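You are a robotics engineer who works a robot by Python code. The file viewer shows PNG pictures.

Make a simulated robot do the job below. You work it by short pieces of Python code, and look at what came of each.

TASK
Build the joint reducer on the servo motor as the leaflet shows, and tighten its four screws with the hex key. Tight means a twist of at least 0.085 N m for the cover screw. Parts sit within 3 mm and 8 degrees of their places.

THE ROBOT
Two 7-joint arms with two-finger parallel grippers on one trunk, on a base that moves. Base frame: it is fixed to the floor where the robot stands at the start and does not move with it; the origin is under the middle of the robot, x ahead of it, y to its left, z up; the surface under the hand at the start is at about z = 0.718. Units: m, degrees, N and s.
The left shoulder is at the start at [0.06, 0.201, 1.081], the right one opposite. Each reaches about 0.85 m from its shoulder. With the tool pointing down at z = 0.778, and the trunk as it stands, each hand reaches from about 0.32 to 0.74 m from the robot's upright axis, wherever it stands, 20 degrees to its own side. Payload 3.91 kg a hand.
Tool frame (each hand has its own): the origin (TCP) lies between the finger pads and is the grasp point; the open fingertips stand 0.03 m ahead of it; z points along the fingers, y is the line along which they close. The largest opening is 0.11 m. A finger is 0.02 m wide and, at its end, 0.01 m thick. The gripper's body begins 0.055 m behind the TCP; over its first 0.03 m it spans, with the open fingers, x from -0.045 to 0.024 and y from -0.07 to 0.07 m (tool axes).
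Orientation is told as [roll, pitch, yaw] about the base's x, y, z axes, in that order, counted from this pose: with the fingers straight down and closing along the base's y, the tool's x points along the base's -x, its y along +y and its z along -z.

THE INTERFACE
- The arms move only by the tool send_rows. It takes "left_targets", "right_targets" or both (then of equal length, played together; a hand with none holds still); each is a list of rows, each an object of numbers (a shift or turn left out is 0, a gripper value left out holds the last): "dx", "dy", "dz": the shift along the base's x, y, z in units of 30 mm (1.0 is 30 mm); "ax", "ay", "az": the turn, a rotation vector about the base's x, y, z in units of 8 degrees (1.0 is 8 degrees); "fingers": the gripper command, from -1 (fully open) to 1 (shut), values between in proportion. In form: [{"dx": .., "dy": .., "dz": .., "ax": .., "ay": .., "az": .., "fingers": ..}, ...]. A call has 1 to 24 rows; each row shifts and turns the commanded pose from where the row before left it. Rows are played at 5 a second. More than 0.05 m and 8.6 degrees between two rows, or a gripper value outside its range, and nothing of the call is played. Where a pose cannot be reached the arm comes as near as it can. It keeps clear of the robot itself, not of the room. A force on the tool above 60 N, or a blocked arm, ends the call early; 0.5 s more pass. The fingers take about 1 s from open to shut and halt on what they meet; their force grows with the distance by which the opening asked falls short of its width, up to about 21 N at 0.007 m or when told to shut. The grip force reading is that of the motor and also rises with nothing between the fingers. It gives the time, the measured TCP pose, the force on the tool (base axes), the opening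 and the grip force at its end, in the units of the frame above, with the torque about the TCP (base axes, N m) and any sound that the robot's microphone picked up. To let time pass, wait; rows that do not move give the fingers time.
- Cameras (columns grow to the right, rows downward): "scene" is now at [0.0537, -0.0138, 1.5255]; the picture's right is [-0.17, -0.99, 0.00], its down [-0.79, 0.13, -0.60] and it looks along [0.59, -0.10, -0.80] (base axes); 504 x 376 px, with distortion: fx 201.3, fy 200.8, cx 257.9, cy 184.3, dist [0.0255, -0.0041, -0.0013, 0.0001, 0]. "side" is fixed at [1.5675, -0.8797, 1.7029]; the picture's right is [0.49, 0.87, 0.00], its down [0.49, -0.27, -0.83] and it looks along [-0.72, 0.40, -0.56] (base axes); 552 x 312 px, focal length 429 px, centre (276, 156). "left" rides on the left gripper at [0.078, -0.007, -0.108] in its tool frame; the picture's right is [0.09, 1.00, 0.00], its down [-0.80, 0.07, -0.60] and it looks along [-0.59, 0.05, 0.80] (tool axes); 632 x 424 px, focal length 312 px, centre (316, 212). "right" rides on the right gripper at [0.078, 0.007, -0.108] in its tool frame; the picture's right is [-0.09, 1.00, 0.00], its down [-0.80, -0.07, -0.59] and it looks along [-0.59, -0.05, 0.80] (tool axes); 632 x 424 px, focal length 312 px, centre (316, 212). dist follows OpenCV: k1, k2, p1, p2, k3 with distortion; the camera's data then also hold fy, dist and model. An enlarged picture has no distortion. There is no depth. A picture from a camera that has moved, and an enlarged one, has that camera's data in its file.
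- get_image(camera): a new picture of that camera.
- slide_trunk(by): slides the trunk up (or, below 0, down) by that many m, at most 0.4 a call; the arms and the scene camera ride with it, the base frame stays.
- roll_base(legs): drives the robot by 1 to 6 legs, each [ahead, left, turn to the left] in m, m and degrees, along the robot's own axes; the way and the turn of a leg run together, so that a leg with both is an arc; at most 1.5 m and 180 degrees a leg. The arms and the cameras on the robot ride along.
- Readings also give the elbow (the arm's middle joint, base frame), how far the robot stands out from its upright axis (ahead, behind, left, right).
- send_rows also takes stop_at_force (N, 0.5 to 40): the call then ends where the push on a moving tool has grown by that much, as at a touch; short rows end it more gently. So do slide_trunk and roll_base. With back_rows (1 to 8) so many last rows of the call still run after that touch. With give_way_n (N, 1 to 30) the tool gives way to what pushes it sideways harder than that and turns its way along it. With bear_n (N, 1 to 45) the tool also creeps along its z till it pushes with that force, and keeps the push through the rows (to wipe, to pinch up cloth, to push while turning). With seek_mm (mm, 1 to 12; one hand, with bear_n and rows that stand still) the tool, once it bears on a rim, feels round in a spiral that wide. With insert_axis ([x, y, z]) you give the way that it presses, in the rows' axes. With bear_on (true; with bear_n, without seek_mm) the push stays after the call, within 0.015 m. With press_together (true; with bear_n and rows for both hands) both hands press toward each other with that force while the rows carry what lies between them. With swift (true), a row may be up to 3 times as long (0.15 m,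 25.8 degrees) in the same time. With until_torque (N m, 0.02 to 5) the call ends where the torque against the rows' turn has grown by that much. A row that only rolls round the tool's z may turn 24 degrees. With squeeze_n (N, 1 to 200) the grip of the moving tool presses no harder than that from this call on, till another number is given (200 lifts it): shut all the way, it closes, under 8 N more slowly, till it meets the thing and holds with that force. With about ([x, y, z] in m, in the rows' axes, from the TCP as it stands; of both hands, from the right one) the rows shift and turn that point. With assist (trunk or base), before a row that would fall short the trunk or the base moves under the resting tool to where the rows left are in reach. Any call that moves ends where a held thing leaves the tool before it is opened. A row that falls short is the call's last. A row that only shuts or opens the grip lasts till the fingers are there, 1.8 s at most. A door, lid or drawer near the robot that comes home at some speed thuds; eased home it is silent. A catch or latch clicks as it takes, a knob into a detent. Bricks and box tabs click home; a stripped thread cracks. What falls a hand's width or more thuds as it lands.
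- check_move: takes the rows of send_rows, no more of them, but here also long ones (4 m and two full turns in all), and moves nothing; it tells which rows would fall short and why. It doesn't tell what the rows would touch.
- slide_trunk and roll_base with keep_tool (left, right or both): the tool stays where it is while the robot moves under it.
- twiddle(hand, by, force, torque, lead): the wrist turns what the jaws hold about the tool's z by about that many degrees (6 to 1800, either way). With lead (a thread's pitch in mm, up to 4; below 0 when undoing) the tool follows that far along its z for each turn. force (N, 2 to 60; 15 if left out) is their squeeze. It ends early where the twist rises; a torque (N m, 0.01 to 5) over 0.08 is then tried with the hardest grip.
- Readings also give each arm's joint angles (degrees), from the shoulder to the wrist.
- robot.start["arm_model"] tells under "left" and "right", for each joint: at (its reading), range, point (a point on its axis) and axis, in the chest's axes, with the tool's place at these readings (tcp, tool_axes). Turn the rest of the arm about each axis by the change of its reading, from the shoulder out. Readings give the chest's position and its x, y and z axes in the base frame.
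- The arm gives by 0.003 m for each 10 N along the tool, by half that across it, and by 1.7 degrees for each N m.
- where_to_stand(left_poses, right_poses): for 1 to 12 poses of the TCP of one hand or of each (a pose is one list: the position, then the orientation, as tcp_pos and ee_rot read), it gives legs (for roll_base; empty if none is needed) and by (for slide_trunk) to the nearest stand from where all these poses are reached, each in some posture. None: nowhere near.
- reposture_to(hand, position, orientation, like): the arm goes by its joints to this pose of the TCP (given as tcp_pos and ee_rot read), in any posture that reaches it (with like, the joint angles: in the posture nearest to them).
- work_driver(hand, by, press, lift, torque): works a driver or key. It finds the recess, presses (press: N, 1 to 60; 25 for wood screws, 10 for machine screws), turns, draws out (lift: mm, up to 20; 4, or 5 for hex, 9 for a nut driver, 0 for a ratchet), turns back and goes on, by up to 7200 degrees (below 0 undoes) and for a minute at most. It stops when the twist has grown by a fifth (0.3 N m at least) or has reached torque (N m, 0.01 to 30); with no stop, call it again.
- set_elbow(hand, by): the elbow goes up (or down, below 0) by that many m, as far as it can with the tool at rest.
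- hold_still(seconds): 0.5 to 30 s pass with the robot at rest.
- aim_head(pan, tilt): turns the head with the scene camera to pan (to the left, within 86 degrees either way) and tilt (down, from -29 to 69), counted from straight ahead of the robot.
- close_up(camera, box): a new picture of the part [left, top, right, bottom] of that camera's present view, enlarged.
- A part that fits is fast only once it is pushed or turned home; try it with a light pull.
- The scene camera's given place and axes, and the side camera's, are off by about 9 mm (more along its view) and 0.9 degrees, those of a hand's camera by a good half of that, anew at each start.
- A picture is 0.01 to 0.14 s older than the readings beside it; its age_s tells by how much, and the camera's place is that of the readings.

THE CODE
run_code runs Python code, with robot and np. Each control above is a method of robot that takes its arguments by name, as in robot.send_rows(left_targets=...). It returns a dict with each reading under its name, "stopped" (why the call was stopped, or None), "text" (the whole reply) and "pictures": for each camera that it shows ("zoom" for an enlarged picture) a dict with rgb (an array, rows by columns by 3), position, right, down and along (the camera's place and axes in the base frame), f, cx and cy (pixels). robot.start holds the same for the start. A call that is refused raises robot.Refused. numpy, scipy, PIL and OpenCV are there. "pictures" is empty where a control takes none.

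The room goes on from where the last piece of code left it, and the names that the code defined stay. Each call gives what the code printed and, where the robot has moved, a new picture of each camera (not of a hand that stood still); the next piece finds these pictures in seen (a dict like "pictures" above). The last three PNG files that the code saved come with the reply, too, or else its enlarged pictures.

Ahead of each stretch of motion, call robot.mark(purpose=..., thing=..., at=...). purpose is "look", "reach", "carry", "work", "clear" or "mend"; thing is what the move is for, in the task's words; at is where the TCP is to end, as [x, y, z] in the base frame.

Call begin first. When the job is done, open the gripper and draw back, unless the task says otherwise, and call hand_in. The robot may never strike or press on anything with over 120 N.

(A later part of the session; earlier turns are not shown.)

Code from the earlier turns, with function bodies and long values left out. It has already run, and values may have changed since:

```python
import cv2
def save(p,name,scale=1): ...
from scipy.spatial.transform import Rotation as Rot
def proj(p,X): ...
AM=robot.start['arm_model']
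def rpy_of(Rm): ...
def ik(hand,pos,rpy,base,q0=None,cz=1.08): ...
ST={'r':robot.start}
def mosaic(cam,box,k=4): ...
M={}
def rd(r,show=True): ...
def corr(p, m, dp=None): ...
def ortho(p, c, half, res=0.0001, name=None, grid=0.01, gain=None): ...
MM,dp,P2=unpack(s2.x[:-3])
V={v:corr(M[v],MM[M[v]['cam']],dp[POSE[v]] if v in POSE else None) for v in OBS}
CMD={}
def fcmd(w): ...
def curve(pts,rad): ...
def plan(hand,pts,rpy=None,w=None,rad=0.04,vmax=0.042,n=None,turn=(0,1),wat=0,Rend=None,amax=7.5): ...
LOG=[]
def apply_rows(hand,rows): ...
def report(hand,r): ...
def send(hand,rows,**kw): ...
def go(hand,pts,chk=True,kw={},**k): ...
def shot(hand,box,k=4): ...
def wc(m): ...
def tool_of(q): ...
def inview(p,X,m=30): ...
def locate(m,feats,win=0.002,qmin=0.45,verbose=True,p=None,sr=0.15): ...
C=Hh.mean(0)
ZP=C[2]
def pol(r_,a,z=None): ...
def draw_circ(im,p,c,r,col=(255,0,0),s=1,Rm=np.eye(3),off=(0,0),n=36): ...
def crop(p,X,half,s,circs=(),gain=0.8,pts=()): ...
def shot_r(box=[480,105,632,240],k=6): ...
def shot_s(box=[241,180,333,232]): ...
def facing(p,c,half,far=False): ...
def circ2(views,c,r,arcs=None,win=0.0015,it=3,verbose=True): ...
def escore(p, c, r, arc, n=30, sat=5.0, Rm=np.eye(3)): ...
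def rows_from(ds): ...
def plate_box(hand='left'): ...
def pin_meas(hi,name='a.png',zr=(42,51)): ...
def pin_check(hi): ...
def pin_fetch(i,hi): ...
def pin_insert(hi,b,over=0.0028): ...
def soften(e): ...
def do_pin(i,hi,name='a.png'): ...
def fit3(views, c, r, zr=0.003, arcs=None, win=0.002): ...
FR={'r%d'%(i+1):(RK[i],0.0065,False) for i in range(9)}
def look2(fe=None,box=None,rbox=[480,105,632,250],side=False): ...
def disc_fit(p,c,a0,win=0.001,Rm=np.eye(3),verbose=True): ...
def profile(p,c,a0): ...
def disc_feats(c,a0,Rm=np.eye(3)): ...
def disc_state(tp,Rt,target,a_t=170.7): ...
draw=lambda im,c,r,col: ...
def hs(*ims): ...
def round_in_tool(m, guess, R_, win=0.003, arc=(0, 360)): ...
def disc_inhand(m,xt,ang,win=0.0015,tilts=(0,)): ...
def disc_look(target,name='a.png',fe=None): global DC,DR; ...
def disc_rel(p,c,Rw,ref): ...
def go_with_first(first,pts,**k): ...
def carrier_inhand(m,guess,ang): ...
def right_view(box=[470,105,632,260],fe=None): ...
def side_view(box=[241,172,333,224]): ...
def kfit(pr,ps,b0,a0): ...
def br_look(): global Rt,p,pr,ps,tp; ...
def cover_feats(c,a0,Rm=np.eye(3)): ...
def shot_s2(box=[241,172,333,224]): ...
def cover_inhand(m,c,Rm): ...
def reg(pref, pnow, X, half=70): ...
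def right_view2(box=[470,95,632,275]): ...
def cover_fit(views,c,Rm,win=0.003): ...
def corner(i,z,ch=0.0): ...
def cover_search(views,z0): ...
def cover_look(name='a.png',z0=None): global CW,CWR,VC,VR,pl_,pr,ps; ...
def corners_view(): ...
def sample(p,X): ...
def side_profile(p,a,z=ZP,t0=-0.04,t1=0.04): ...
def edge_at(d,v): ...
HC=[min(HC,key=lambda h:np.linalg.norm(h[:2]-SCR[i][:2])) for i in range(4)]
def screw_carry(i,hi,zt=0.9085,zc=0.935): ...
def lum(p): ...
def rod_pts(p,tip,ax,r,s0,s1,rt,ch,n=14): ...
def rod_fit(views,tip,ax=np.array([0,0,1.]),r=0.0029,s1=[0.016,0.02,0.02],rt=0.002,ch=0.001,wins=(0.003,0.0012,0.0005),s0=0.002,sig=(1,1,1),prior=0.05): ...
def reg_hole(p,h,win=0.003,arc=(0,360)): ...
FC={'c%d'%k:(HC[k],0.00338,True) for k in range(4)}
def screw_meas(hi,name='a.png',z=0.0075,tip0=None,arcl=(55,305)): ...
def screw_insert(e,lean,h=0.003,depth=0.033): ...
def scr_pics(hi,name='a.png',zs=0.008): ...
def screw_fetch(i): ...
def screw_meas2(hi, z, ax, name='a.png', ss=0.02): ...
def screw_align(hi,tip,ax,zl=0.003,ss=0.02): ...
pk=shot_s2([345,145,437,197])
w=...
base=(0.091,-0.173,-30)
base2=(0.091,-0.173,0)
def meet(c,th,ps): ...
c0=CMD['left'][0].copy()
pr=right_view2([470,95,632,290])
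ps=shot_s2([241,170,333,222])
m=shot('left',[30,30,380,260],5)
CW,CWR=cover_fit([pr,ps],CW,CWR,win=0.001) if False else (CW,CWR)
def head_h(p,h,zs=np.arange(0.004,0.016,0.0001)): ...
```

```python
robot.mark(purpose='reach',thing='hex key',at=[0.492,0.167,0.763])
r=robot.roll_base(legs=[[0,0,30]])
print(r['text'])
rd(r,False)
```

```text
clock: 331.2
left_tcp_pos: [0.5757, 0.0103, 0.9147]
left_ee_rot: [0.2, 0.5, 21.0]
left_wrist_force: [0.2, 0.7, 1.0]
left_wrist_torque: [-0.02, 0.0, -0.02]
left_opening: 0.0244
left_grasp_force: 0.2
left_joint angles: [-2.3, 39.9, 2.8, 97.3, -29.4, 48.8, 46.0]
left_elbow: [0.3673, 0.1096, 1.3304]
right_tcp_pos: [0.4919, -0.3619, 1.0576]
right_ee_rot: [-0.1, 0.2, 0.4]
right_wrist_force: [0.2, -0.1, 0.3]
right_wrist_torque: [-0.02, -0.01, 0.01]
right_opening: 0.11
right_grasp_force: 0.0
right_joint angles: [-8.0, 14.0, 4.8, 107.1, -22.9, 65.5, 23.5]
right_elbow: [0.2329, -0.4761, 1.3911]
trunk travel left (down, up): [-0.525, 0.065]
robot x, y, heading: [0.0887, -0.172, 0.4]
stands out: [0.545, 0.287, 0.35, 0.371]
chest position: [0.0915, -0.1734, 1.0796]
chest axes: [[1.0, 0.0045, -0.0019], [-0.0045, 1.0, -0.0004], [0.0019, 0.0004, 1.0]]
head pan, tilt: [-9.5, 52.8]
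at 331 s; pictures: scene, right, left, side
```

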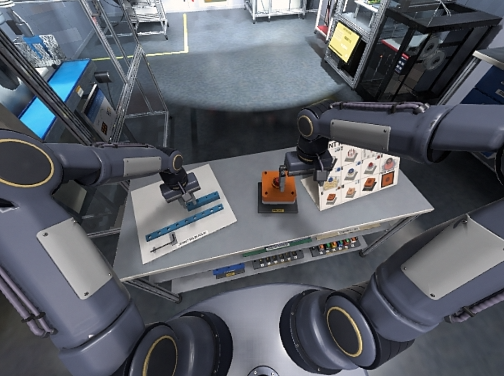

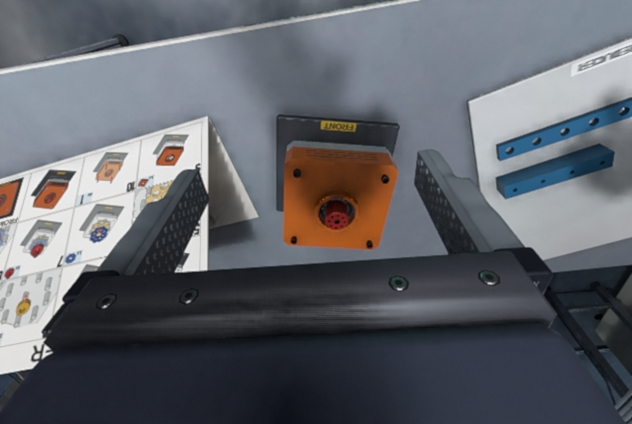

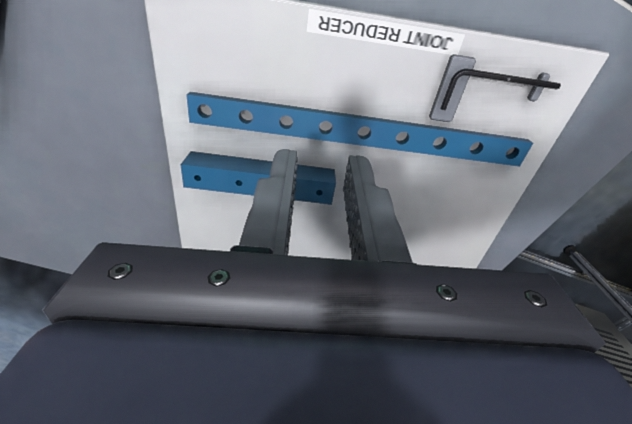

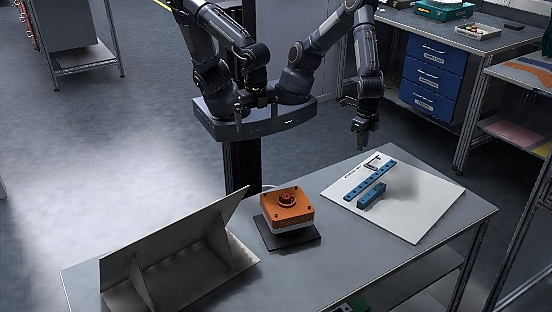

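```python
print(CMD['left'][0],rpy_of(CMD['left'][1]),CMD['right'][0],rpy_of(CMD['right'][1]))
Rz=Rot.from_euler('z',30.5,degrees=True).as_matrix(); b0=np.array([0.0913,-0.1733,0]); b1=np.array([0.0887,-0.172,0])
for h in('left','right'):
    CMD[h]=[Rz@(CMD[h][0]-b0)+b1,Rz@CMD[h][1]]; print(h,CMD[h][0].round(4),rpy_of(CMD[h][1]).round(2),r[h+'_tcp_pos'],r[h+'_ee_rot'])
m=shot('left',[170,30,600,190],5); M['key0']=m
pl,tp,Rt=locate(m,FR,win=0.004,sr=0.4); V['Lkey']=pl
mr=shot('right',[260,100,420,260],6); M['Rcov2']=mr
FT={'t%d'%k:(HC[k]+[0,0,0.0096],0.0049,True) for k in range(4)}; FT['bi']=FC['bi']; FT['sh']=FC['sh']
pr,tpr,Rtr=locate(mr,FT,win=0.005,sr=0.3); V['Rcov2']=pr
c=np.array([0.5137,0.1543,0.7388])
ims=[ortho(p,c,0.06,res=0.0002,gain=0.7) for p in(pl,V['L0'],pk)]
save(hs(*ims),'a.png'); save(crop(pr,C+[0,0,0.04],420,1.0,[(v[0],v[1]) for v in FT.values()],gain=0.7),'b.png')
```

```text
[ 0.6023 -0.2663  0.915 ] [-0.    0.   -9.25] [ 0.3419 -0.5418  1.0581] [  0.0389   0.0889 -30.3174]
left [0.5762 0.0072 0.915 ] [ 0.    0.   21.25] [0.5757, 0.0103, 0.9147] [0.2, 0.5, 21.0]
right [ 0.4916 -0.3623  1.0581] [0.04 0.09 0.18] [0.4919, -0.3619, 1.0576] [-0.1, 0.2, 0.4]
located by ['r1', 'r2', 'r3', 'r4', 'r5', 'r6', 'r7', 'r8', 'r9'] rms px 0.08 shift [ 0.41 -1.56 -0.51] [ 0.01  0.04 -0.11] tool [0.5784 0.0075 0.9147] [ 0.06  0.54 20.84] tool-cmd [ 2.18  0.27 -0.34]
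located by ['t0', 't1', 't2', 't3', 'bi', 'sh'] rms px 0.57 shift [ 0.19 -1.39 -0.72] [ 0.05  0.06 -0.22] tool [ 0.4946 -0.3645  1.0593] [-0.07  0.13  0.11] tool-cmd [ 3.   -2.17  1.22]
at 331 s; pictures: a.png, b.png
```

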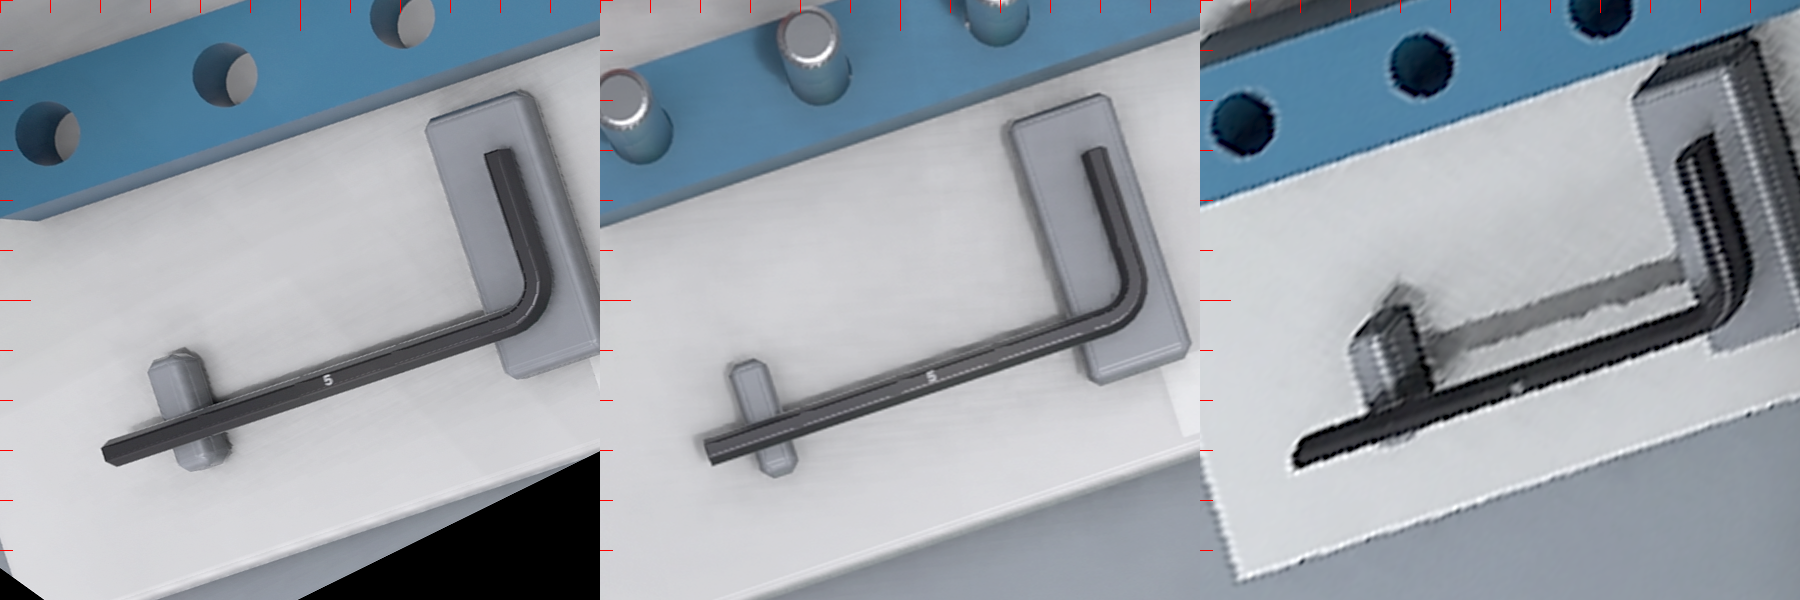

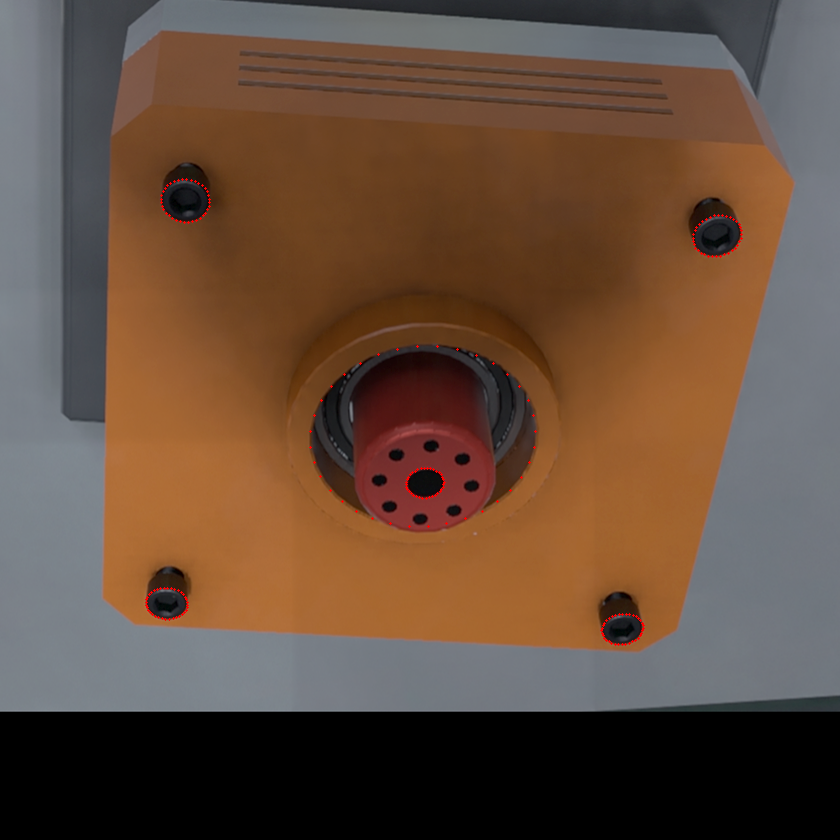

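```python
ua=np.radians(108.4); KU=np.array([np.cos(ua),np.sin(ua),0]); KV=np.array([KU[1],-KU[0],0]); KT=np.array([0.4831,0.1927,0.7388]); K0=KT-0.093*KU
g=K0+0.0635*KU+[0,0,0.024]; print(g)
robot.mark(purpose='reach',thing='hex key',at=[float(x) for x in g])
tgt=g+[0,0,0.02]-np.array([0.0015,0.0005,-0.001])
rows=plan('left',[[tgt[0],tgt[1],0.86],tgt],rpy=[0,0,-71.6],rad=[0.06,0],vmax=0.04,turn=(0,0.85),amax=8.2); print(len(rows))
print(robot.check_move(left_targets=rows)['text'])
r=send('left',rows)
m=shot('left',[170,0,560,240],5); M['key1']=m
pl=wc(m); tp,Rt=tool_of(pl); print(tp.round(4),rpy_of(Rt).round(2))
save(hs(ortho(pl,c,0.06,res=0.0002,gain=0.7),cv2.resize(m['rgb'],None,fx=.5,fy=.5)),'a.png')
```

```text
[0.4924 0.1647 0.7628]
18
every row is in reach
t=335.4 left cmd [0.4909 0.1642 0.7838] tcp-cmd [-0.4  1.6  0.1]  rot [-0.2, 0.3, -71.5] F [0.2, -0.7, 0.1] T [0.02, -0.03, -0.04] open 0.0244 0.0 | stopped: None
    ["left joints allow a turn about the tool's z of: [130.0, -320.0]"]
[0.4931 0.1659 0.7842] [ -0.12   0.3  -71.45]
at 335 s; pictures: scene, left, side, a.png
```

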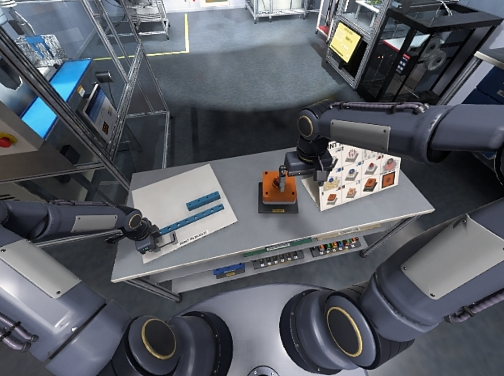

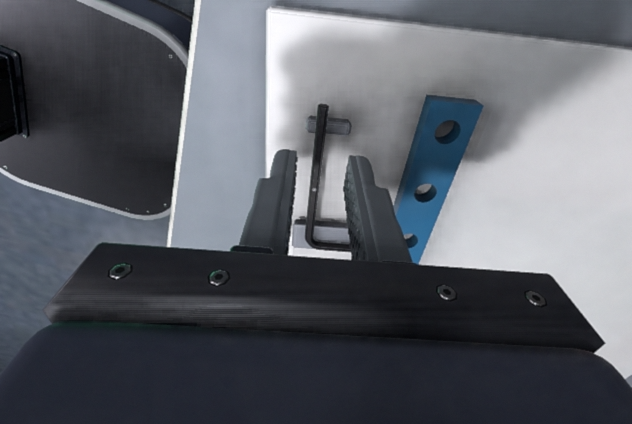

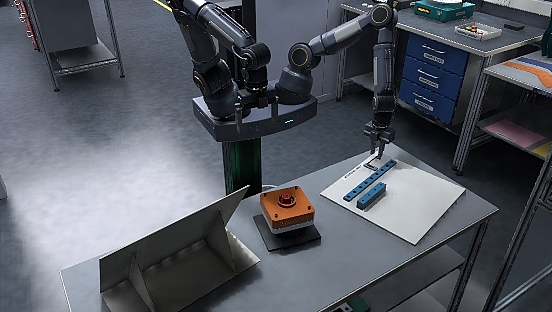

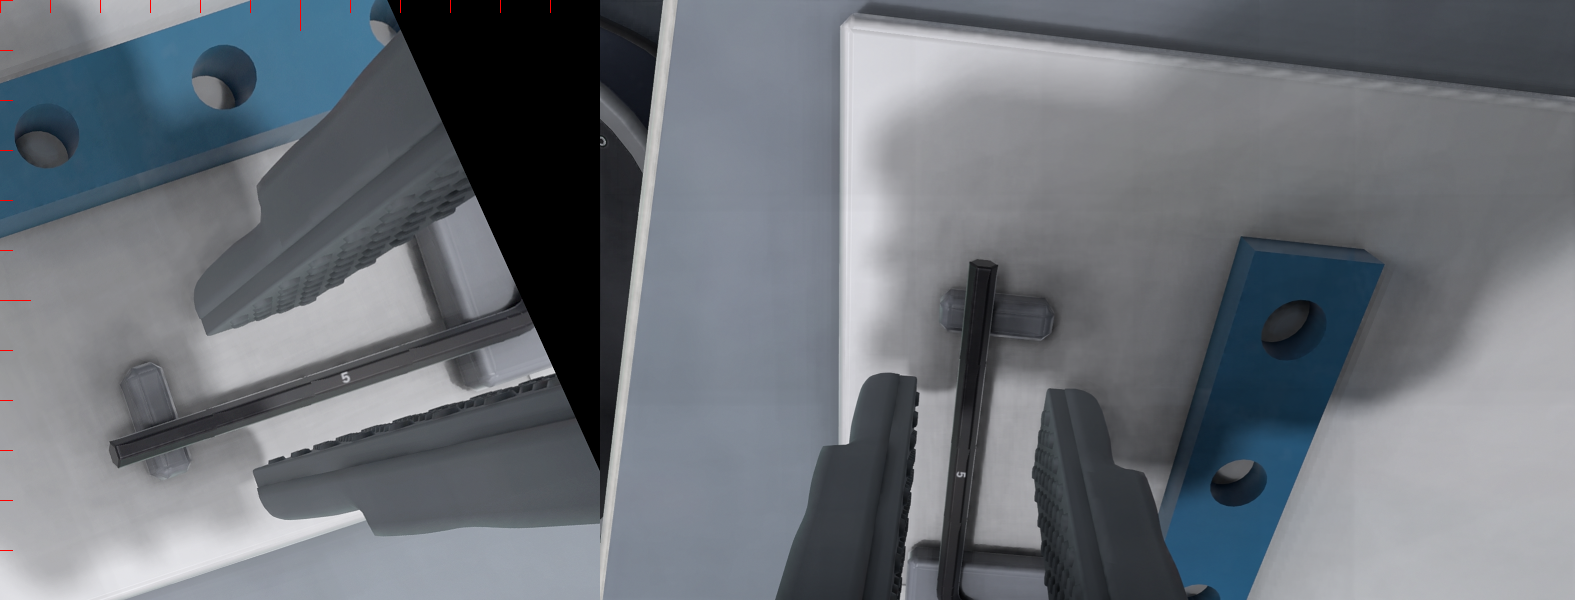

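```python
pl,tp,Rt=locate(m,FR,win=0.003,sr=0.2); V['Lkey1']=pl
# the '5' mark, seen from two places, gives the height of the key's top
def blob(p,X,hf=14):
    u=proj(p,X); x0,y0=int(u[0])-hf*2,int(u[1])-hf*2; im=p['rgb'][y0:y0+4*hf,x0:x0+4*hf].astype(float).mean(-1); return im,(x0,y0)
o1=ortho(V['Lkey'],c+[0,0,0.0025],0.06,res=0.0002,gain=0.7); o2=ortho(pl,c+[0,0,0.0025],0.06,res=0.0002,gain=0.7)
o3=ortho(pl,c-[0,0,0.0025],0.06,res=0.0002,gain=0.7)
def opx(X): return (int(round(300-(X[1]-c[1])/0.0002)),int(round(300-(X[0]-c[0])/0.0002)))
for o in(o1,o2,o3):
    for X in(KT,K0,K0+0.0323*KV,g+KU*0.01+KV*0.008,g+KU*0.01-KV*0.008,g-KU*0.01+KV*0.008): cv2.circle(o,opx(X),2,(255,0,0),-1)
    cv2.circle(o,opx(tp),3,(0,200,0),-1)
print('key point in tool',(Rt.T@(K0+0.0635*KU-tp)*1000).round(2))
save(hs(o1,o2,o3),'a.png')
```

```text
located by ['r8', 'r9'] rms px 0.05 shift [-0.06  2.04 -0.91] [0.06 0.02 0.01] tool [0.4931 0.1681 0.7832] [ -0.12   0.36 -71.44] tool-cmd [ 2.15  3.89 -0.62]
key point in tool [-3.29 -1.61 44.37]
at 335 s; pictures: a.png
```

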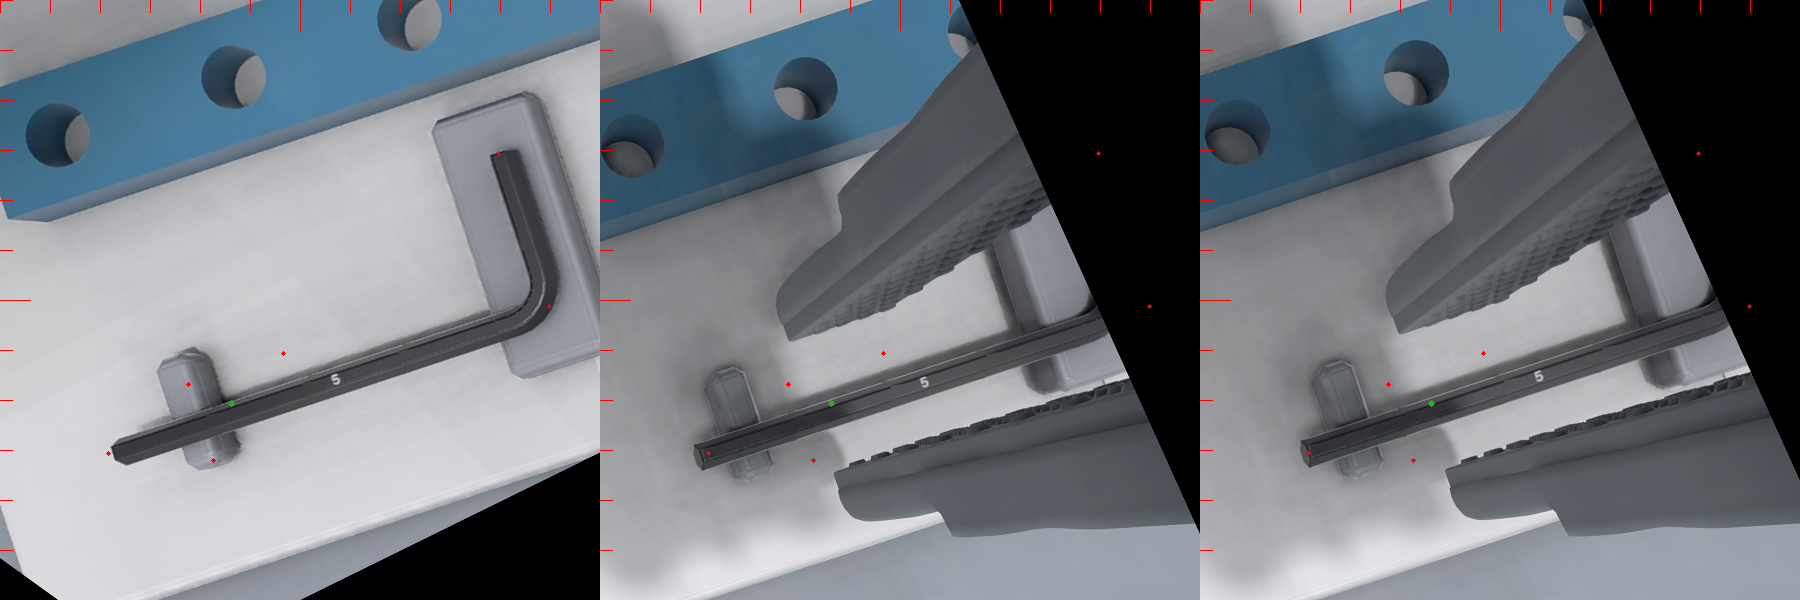

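```python
KT=np.array([0.4828,0.1939,0.7369]); K0=KT-0.0935*KU; KL=0.0935
g=K0+0.0647*KU+[0,0,0.0255]; e=g-tp; e[:2]=soften(e[:2]); print(e*1000)
r=send('left',rows_from([[e[0]*0.5,e[1]*0.5,e[2]*0.15],[e[0]*0.5,e[1]*0.5,e[2]*0.35],[0,0,e[2]*0.35],[0,0,e[2]*0.15]])+[dict(),dict(fingers=1.0)])
PICKCMD=[CMD['left'][0].copy(),CMD['left'][1].copy()]
m=shot('left',[230,40,560,270],5); M['key2']=m
pl,tp,Rt=locate(m,FR,win=0.003,sr=0.2); V['Lkey2']=pl; PICKTOOL=(tp.copy(),Rt.copy())
print('tip in tool',(Rt.T@(KT-tp)*1000).round(2),'corner',(Rt.T@(K0-tp)*1000).round(2))
pk2=shot_s2([345,140,437,192])
save(hs(cv2.resize(m['rgb'],None,fx=.6,fy=.6),crop(pk2,K0+0.05*KU,110,3,gain=0.7)),'a.png')
```

```text
[ -0.7053  -0.9184 -20.7821]
t=337.3 left cmd [0.4902 0.1633 0.763 ] tcp-cmd [-0.5  1.3 -1.5]  rot [0.2, 0.2, -72.0] F [0.1, 1.2, -0.1] T [0.01, -0.02, -0.02] open 0.0047 21.2 | stopped: None
    ["left joints allow a turn about the tool's z of: [140.0, -320.0]"]
located by ['r7', 'r8', 'r9'] rms px 0.07 shift [ 0.15  2.58 -1.63] [0.09 0.03 0.  ] tool [0.4913 0.1673 0.7614] [  0.15   0.14 -72.04] tool-cmd [ 1.05  4.   -1.62]
tip in tool [27.86  0.1  24.57] corner [-65.64   0.82  24.34]
at 337 s; pictures: scene, left, side, a.png
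```

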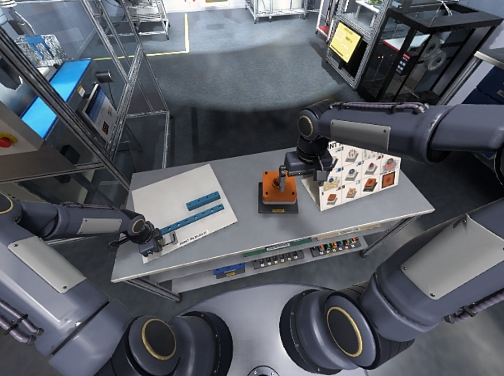

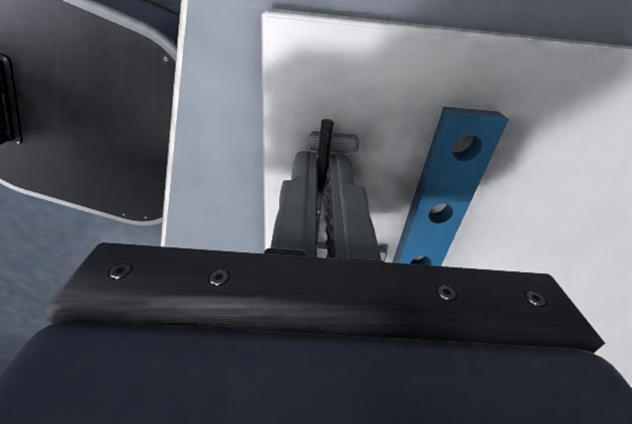

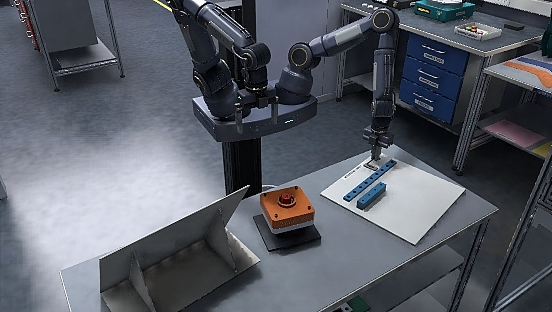

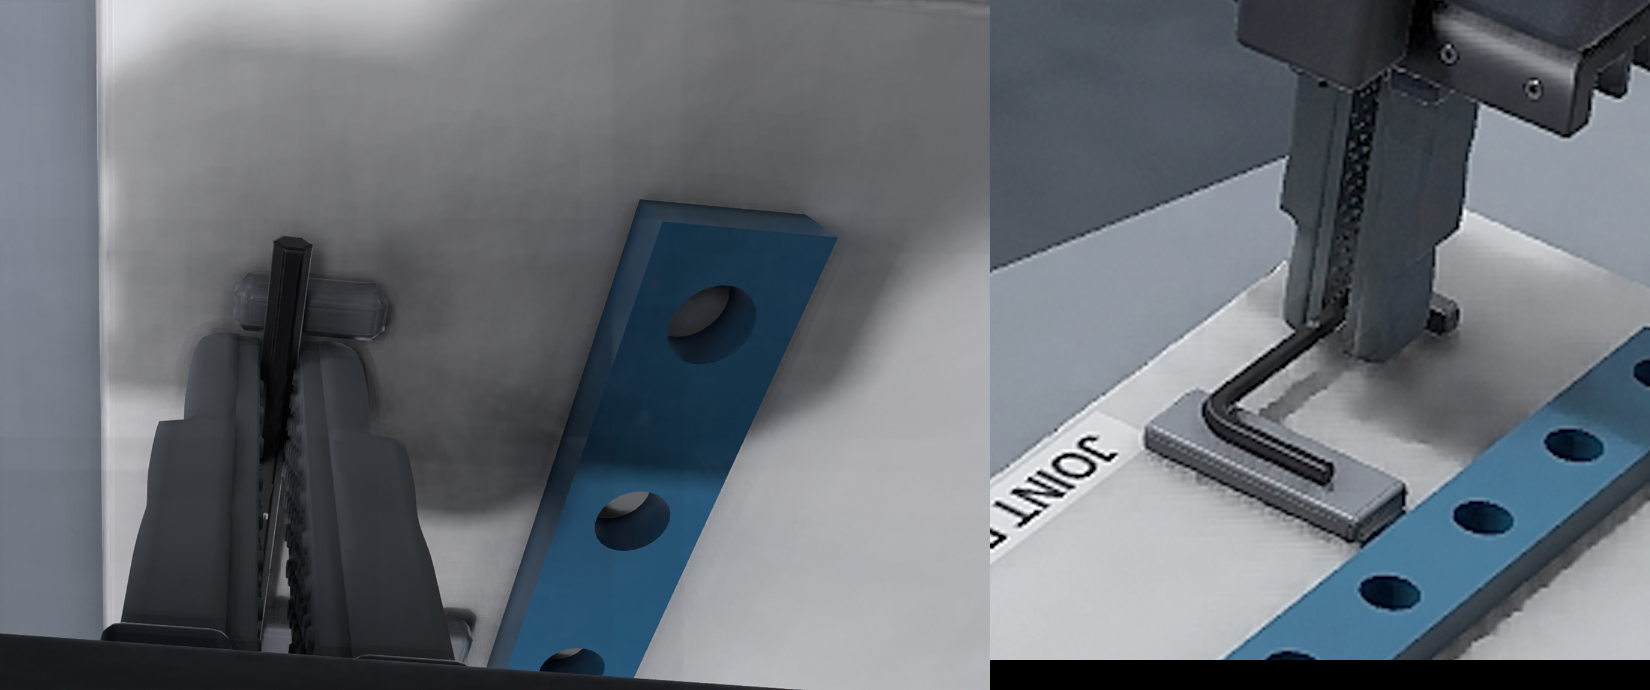

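```python
CM=np.array([0.53,-0.12,0.945]); Rm_=Rot.from_euler('x',-45,degrees=True).as_matrix(); MU=Rm_@[0,1,0]; MV=Rm_@[1,0,0]; MW=Rm_@[0,0,1]
RLm=np.stack([MU,MV,-MW],1); RRm=np.stack([-MV,MW,MU],1)
pLm=CM-RLm@np.array([-0.0656,0.0003,0.0244]); pRm=CM-0.048*MU
def send2(rl,rr,**kw):
    assert len(rl)==len(rr)<=24
    r=robot.send_rows(left_targets=rl,right_targets=rr,**kw); apply_rows('left',rl); apply_rows('right',rr); report('left',r); report('right',r); return r
c0=CMD['left'][0].copy()
robot.mark(purpose='carry',thing='hex key to the right hand',at=[float(x) for x in pLm])
rl=plan('left',[[c0[0],c0[1],0.85],pLm],Rend=RLm,rad=[0.07,0],vmax=0.036,turn=(0.25,1),amax=6)
rr=plan('right',[pRm-0.06*MU,pRm],Rend=RRm,rad=[0.055,0],vmax=0.036,n=len(rl),w=0.03,turn=(0,0.9)); print(len(rl),len(rr))
ck=robot.check_move(left_targets=rl,right_targets=rr); print(ck['text'])
assert 'every row is in reach' in ck['text']
r=send2(rl,rr)
ml=shot('left',[220,60,440,280],5); mr=shot('right',[200,60,420,240],5); M['ho_l']=ml; M['ho_r']=mr
ph=shot_s2([270,105,362,157])
save(hs(cv2.resize(ml['rgb'],None,fx=.7,fy=.7),cv2.resize(mr['rgb'],None,fx=.7,fy=.7)),'a.png'); save(cv2.resize((255*(ph['rgb']/255.)**0.6).astype(np.uint8),None,fx=2,fy=2),'b.png')
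```

```text
15 15
every row is in reach
t=341.2 left cmd [ 0.5297 -0.0564  0.9159] tcp-cmd [-0.   3.1 -0.3]  rot [0.3, -44.6, -90.2] F [-0.2, -1.0, 0.5] T [0.01, -0.01, 0.01] open 0.0047 21.3 | stopped: None
    ["left joints allow a turn about the tool's z of: [120.0, -320.0]", "right joints allow a turn about the tool's z of: [210.0, -240.0]"]
t=341.2 right cmd [ 0.53   -0.1539  0.9789] tcp-cmd [ 1.3 -1.1 -0.2]  rot [44.7, 0.1, -0.1] F [-0.8, 0.4, 0.0] T [-0.02, 0.0, -0.01] open 0.0298 0.1 | stopped: None
    ["left joints allow a turn about the tool's z of: [120.0, -320.0]", "right joints allow a turn about the tool's z of: [210.0, -240.0]"]
at 341 s; pictures: scene, right, left, side, a.png, b.png
```

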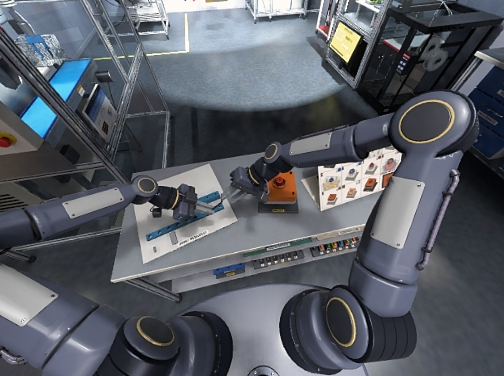

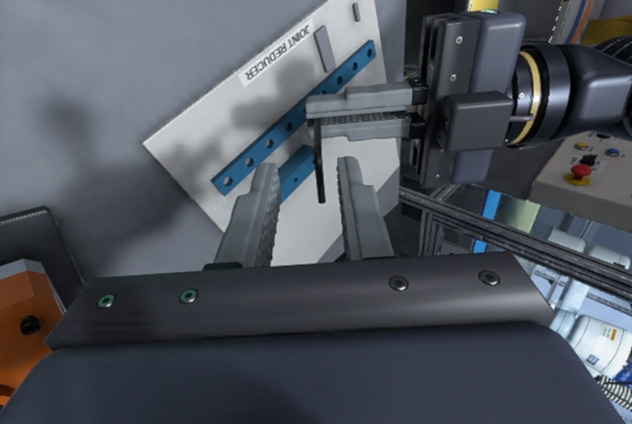

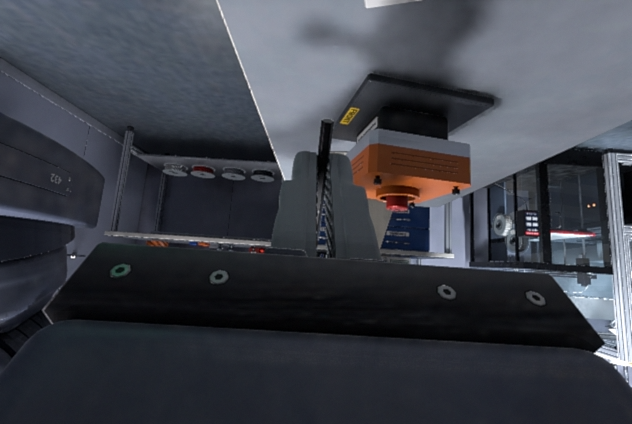

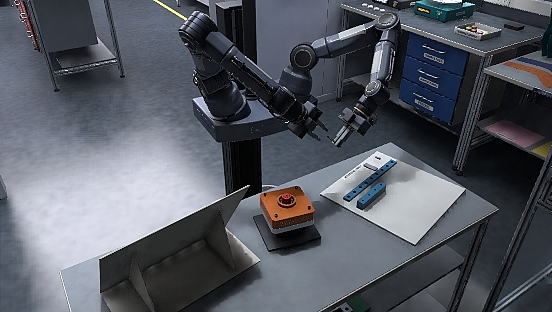

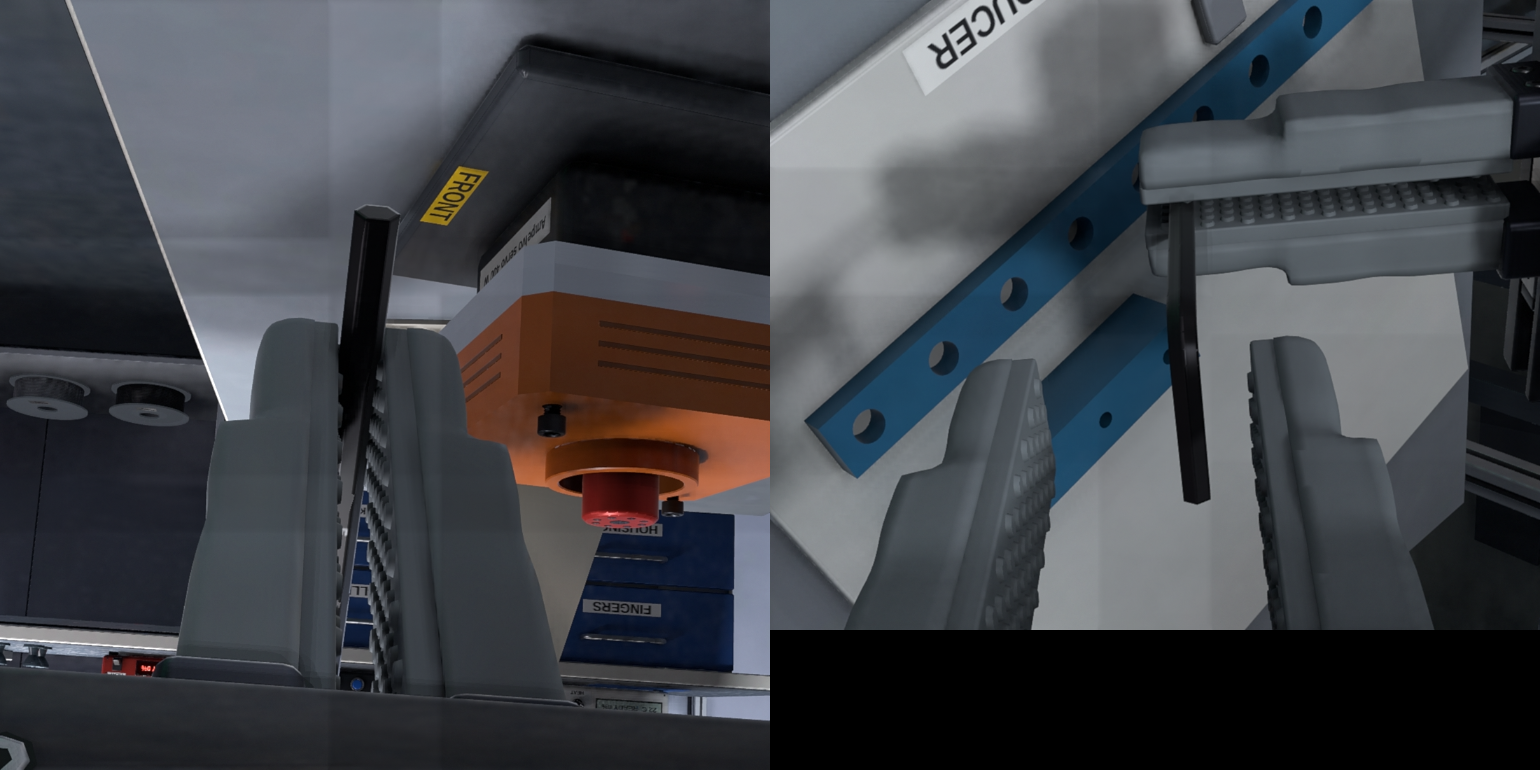

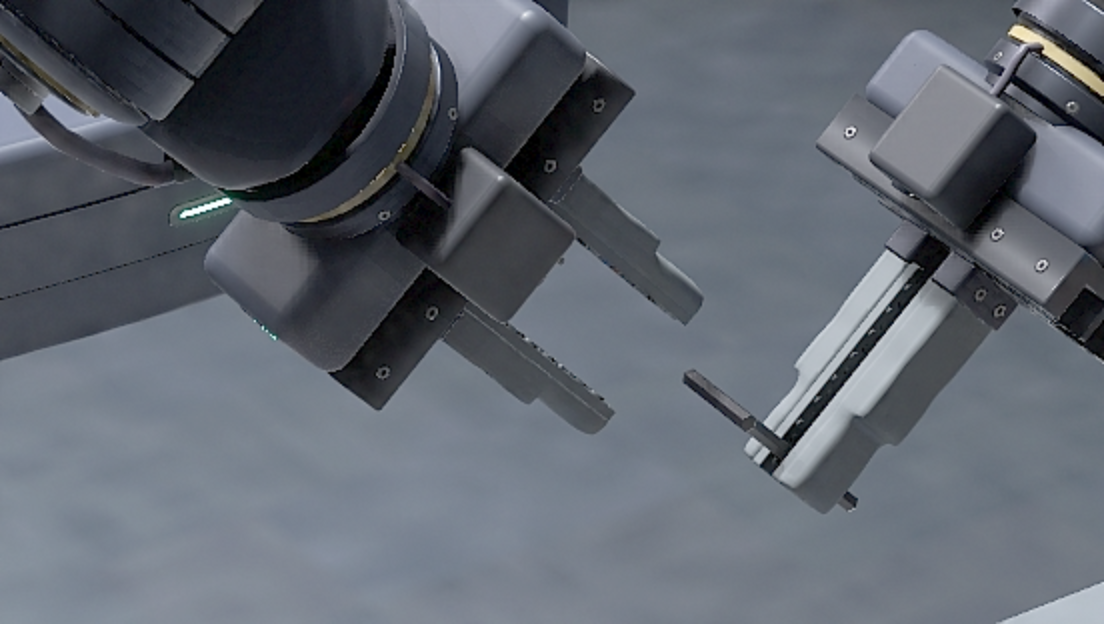

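```python
def key_line(K,u,v,L=0.0935,S=0.0323,rb=0.010):
    a=np.linspace(0,np.pi/2,7)
    return np.vstack([K+u*np.linspace(L,rb,18)[:,None],K+rb*(u+v)-rb*(np.cos(a)[:,None]*v+np.sin(a)[:,None]*u),K+v*np.linspace(rb,S,7)[:,None]])
def fing_pts(tp,Rt,op):
    return np.array([tp+Rt@[sx*0.01,sy*(op/2+0.001),z] for sx in(-1,1) for sy in(-1,1) for z in(0.03,0.0,-0.03)])
pl=wc(ml); pr=wc(mr); tl,Rl=tool_of(pl); tr,Rr=tool_of(pr)
print(tl.round(4),rpy_of(Rl).round(2),tr.round(4),rpy_of(Rr).round(2))
Kl=np.array([-0.0656,0.0003,0.0244]); K=tl+Rl@Kl; u=Rl[:,0]; v=Rl[:,1]
print('corner in right',(Rr.T@(K-tr)*1000).round(2),'u',(Rr.T@u).round(4),'v',(Rr.T@v).round(4))
kl=key_line(K,u,v); pts=np.vstack([kl,fing_pts(tl,Rl,0.0047),fing_pts(tr,Rr,0.0298)])
sc=mosaic('scene',[170,165,254,228],6); psn=corr(sc,MM['scene']) if 'scene' in MM else sc
save(hs(crop(pr,K+0.01*u,330,1.3,pts=pts,gain=0.55),crop(pl,K+0.07*u,300,1.4,pts=pts,gain=0.55)),'a.png')
save(hs(crop(ph,K+0.01*u,140,3.3,pts=pts,gain=0.6),crop(psn,K+0.01*u,140,3.3,pts=pts,gain=0.6)),'b.png')
```

```text
[ 0.5309 -0.0535  0.9163] [  0.24 -44.57 -90.23] [ 0.5317 -0.155   0.9799] [44.8   0.07 -0.09]
corner in right [ 0.67  2.08 51.36] u [-0.0026  0.011   0.9999] v [-1.      0.0033 -0.0026]
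at 341 s; pictures: a.png, b.png
```

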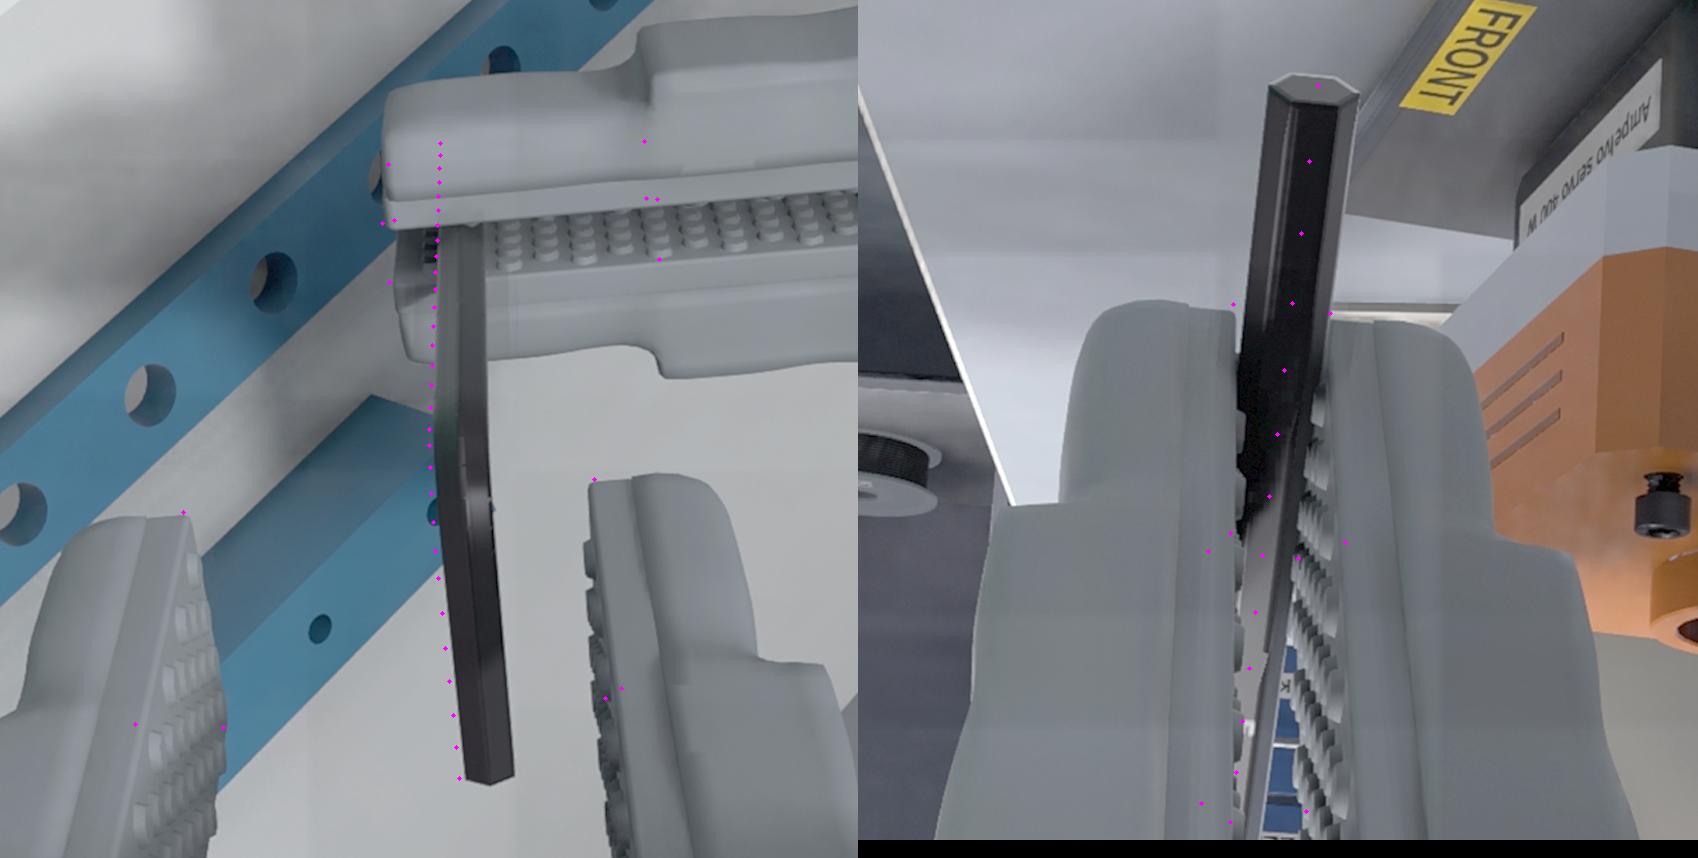

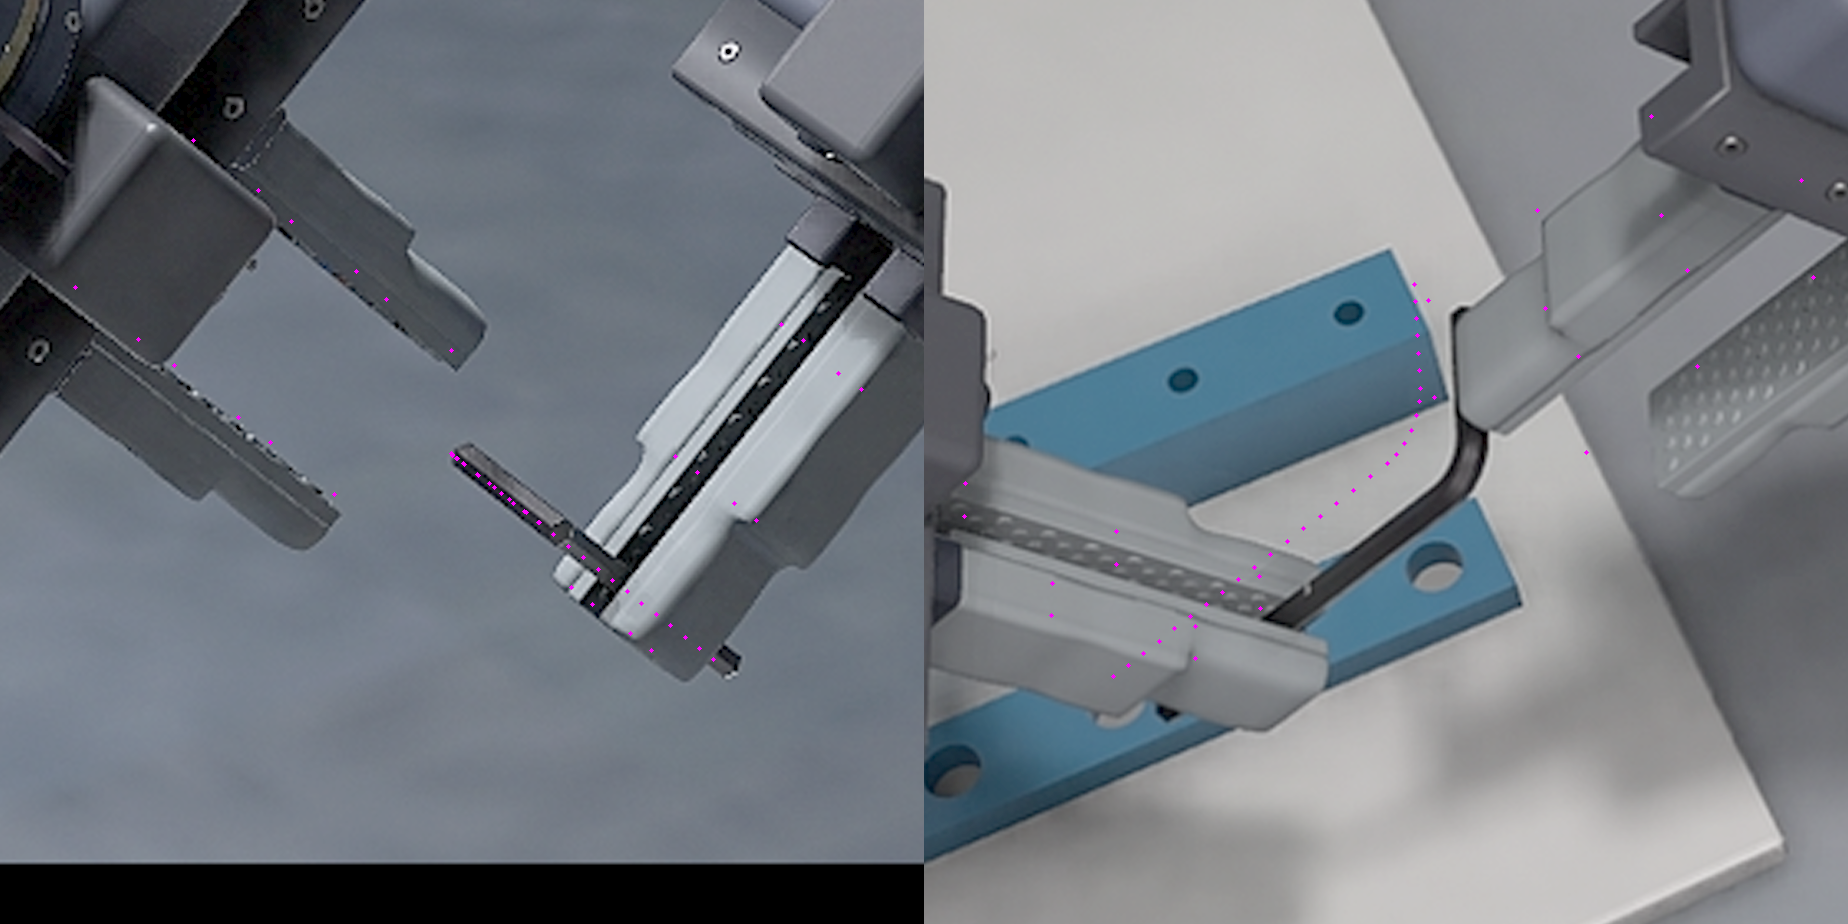

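```python
d=RRm@np.array([0.0,0.0046,0.0705]); c0=CMD['right'][0].copy()
robot.mark(purpose='reach',thing='hex key (taken over from behind)',at=[float(x) for x in c0+d])
rr=plan('right',[c0+RRm@np.array([0,0.0046,0.025]),c0+d],rad=[0.015,0],vmax=0.016)
ck=robot.check_move(right_targets=rr); print(len(rr),ck['text']); assert 'every row is in reach' in ck['text']
r=send('right',rr)
def ho_look():
    global ml,mr,ph,psn,pl,pr,tl,Rl,tr,Rr
    mr=shot('right',[230,70,400,280],5); ph=shot_s2([285,105,377,157]); sc=mosaic('scene',[160,170,244,233],6); psn=corr(sc,MM['scene']) if 'scene' in MM else sc
    pr=wc(mr); tr,Rr=tool_of(pr)
ho_look()
kl=key_line(tr+Rr@[0,0,-0.018],Rr[:,2],-Rr[:,0])
save(hs(crop(pr,tr+Rr@[0,0,0.01],450,1.0,pts=np.vstack([kl,fing_pts(tr,Rr,0.0298)]),gain=0.55),crop(ph,tr+Rr@[0,0,0.03],130,3.4,gain=0.6)),'a.png')
save(crop(psn,tr+Rr@[0,0,0.03],150,3,gain=0.6),'b.png')
```

```text
7 every row is in reach
t=343.1 right cmd [ 0.53   -0.1008  0.9323] tcp-cmd [ 0.3 -0.3  0.6]  rot [44.7, 0.1, -0.1] F [0.3, 0.7, -0.3] T [0.02, 0.01, 0.01] open 0.0298 0.0 | stopped: None
    ["right joints allow a turn about the tool's z of: [210.0, -240.0]"]
at 343 s; pictures: scene, right, side, a.png, b.png
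```

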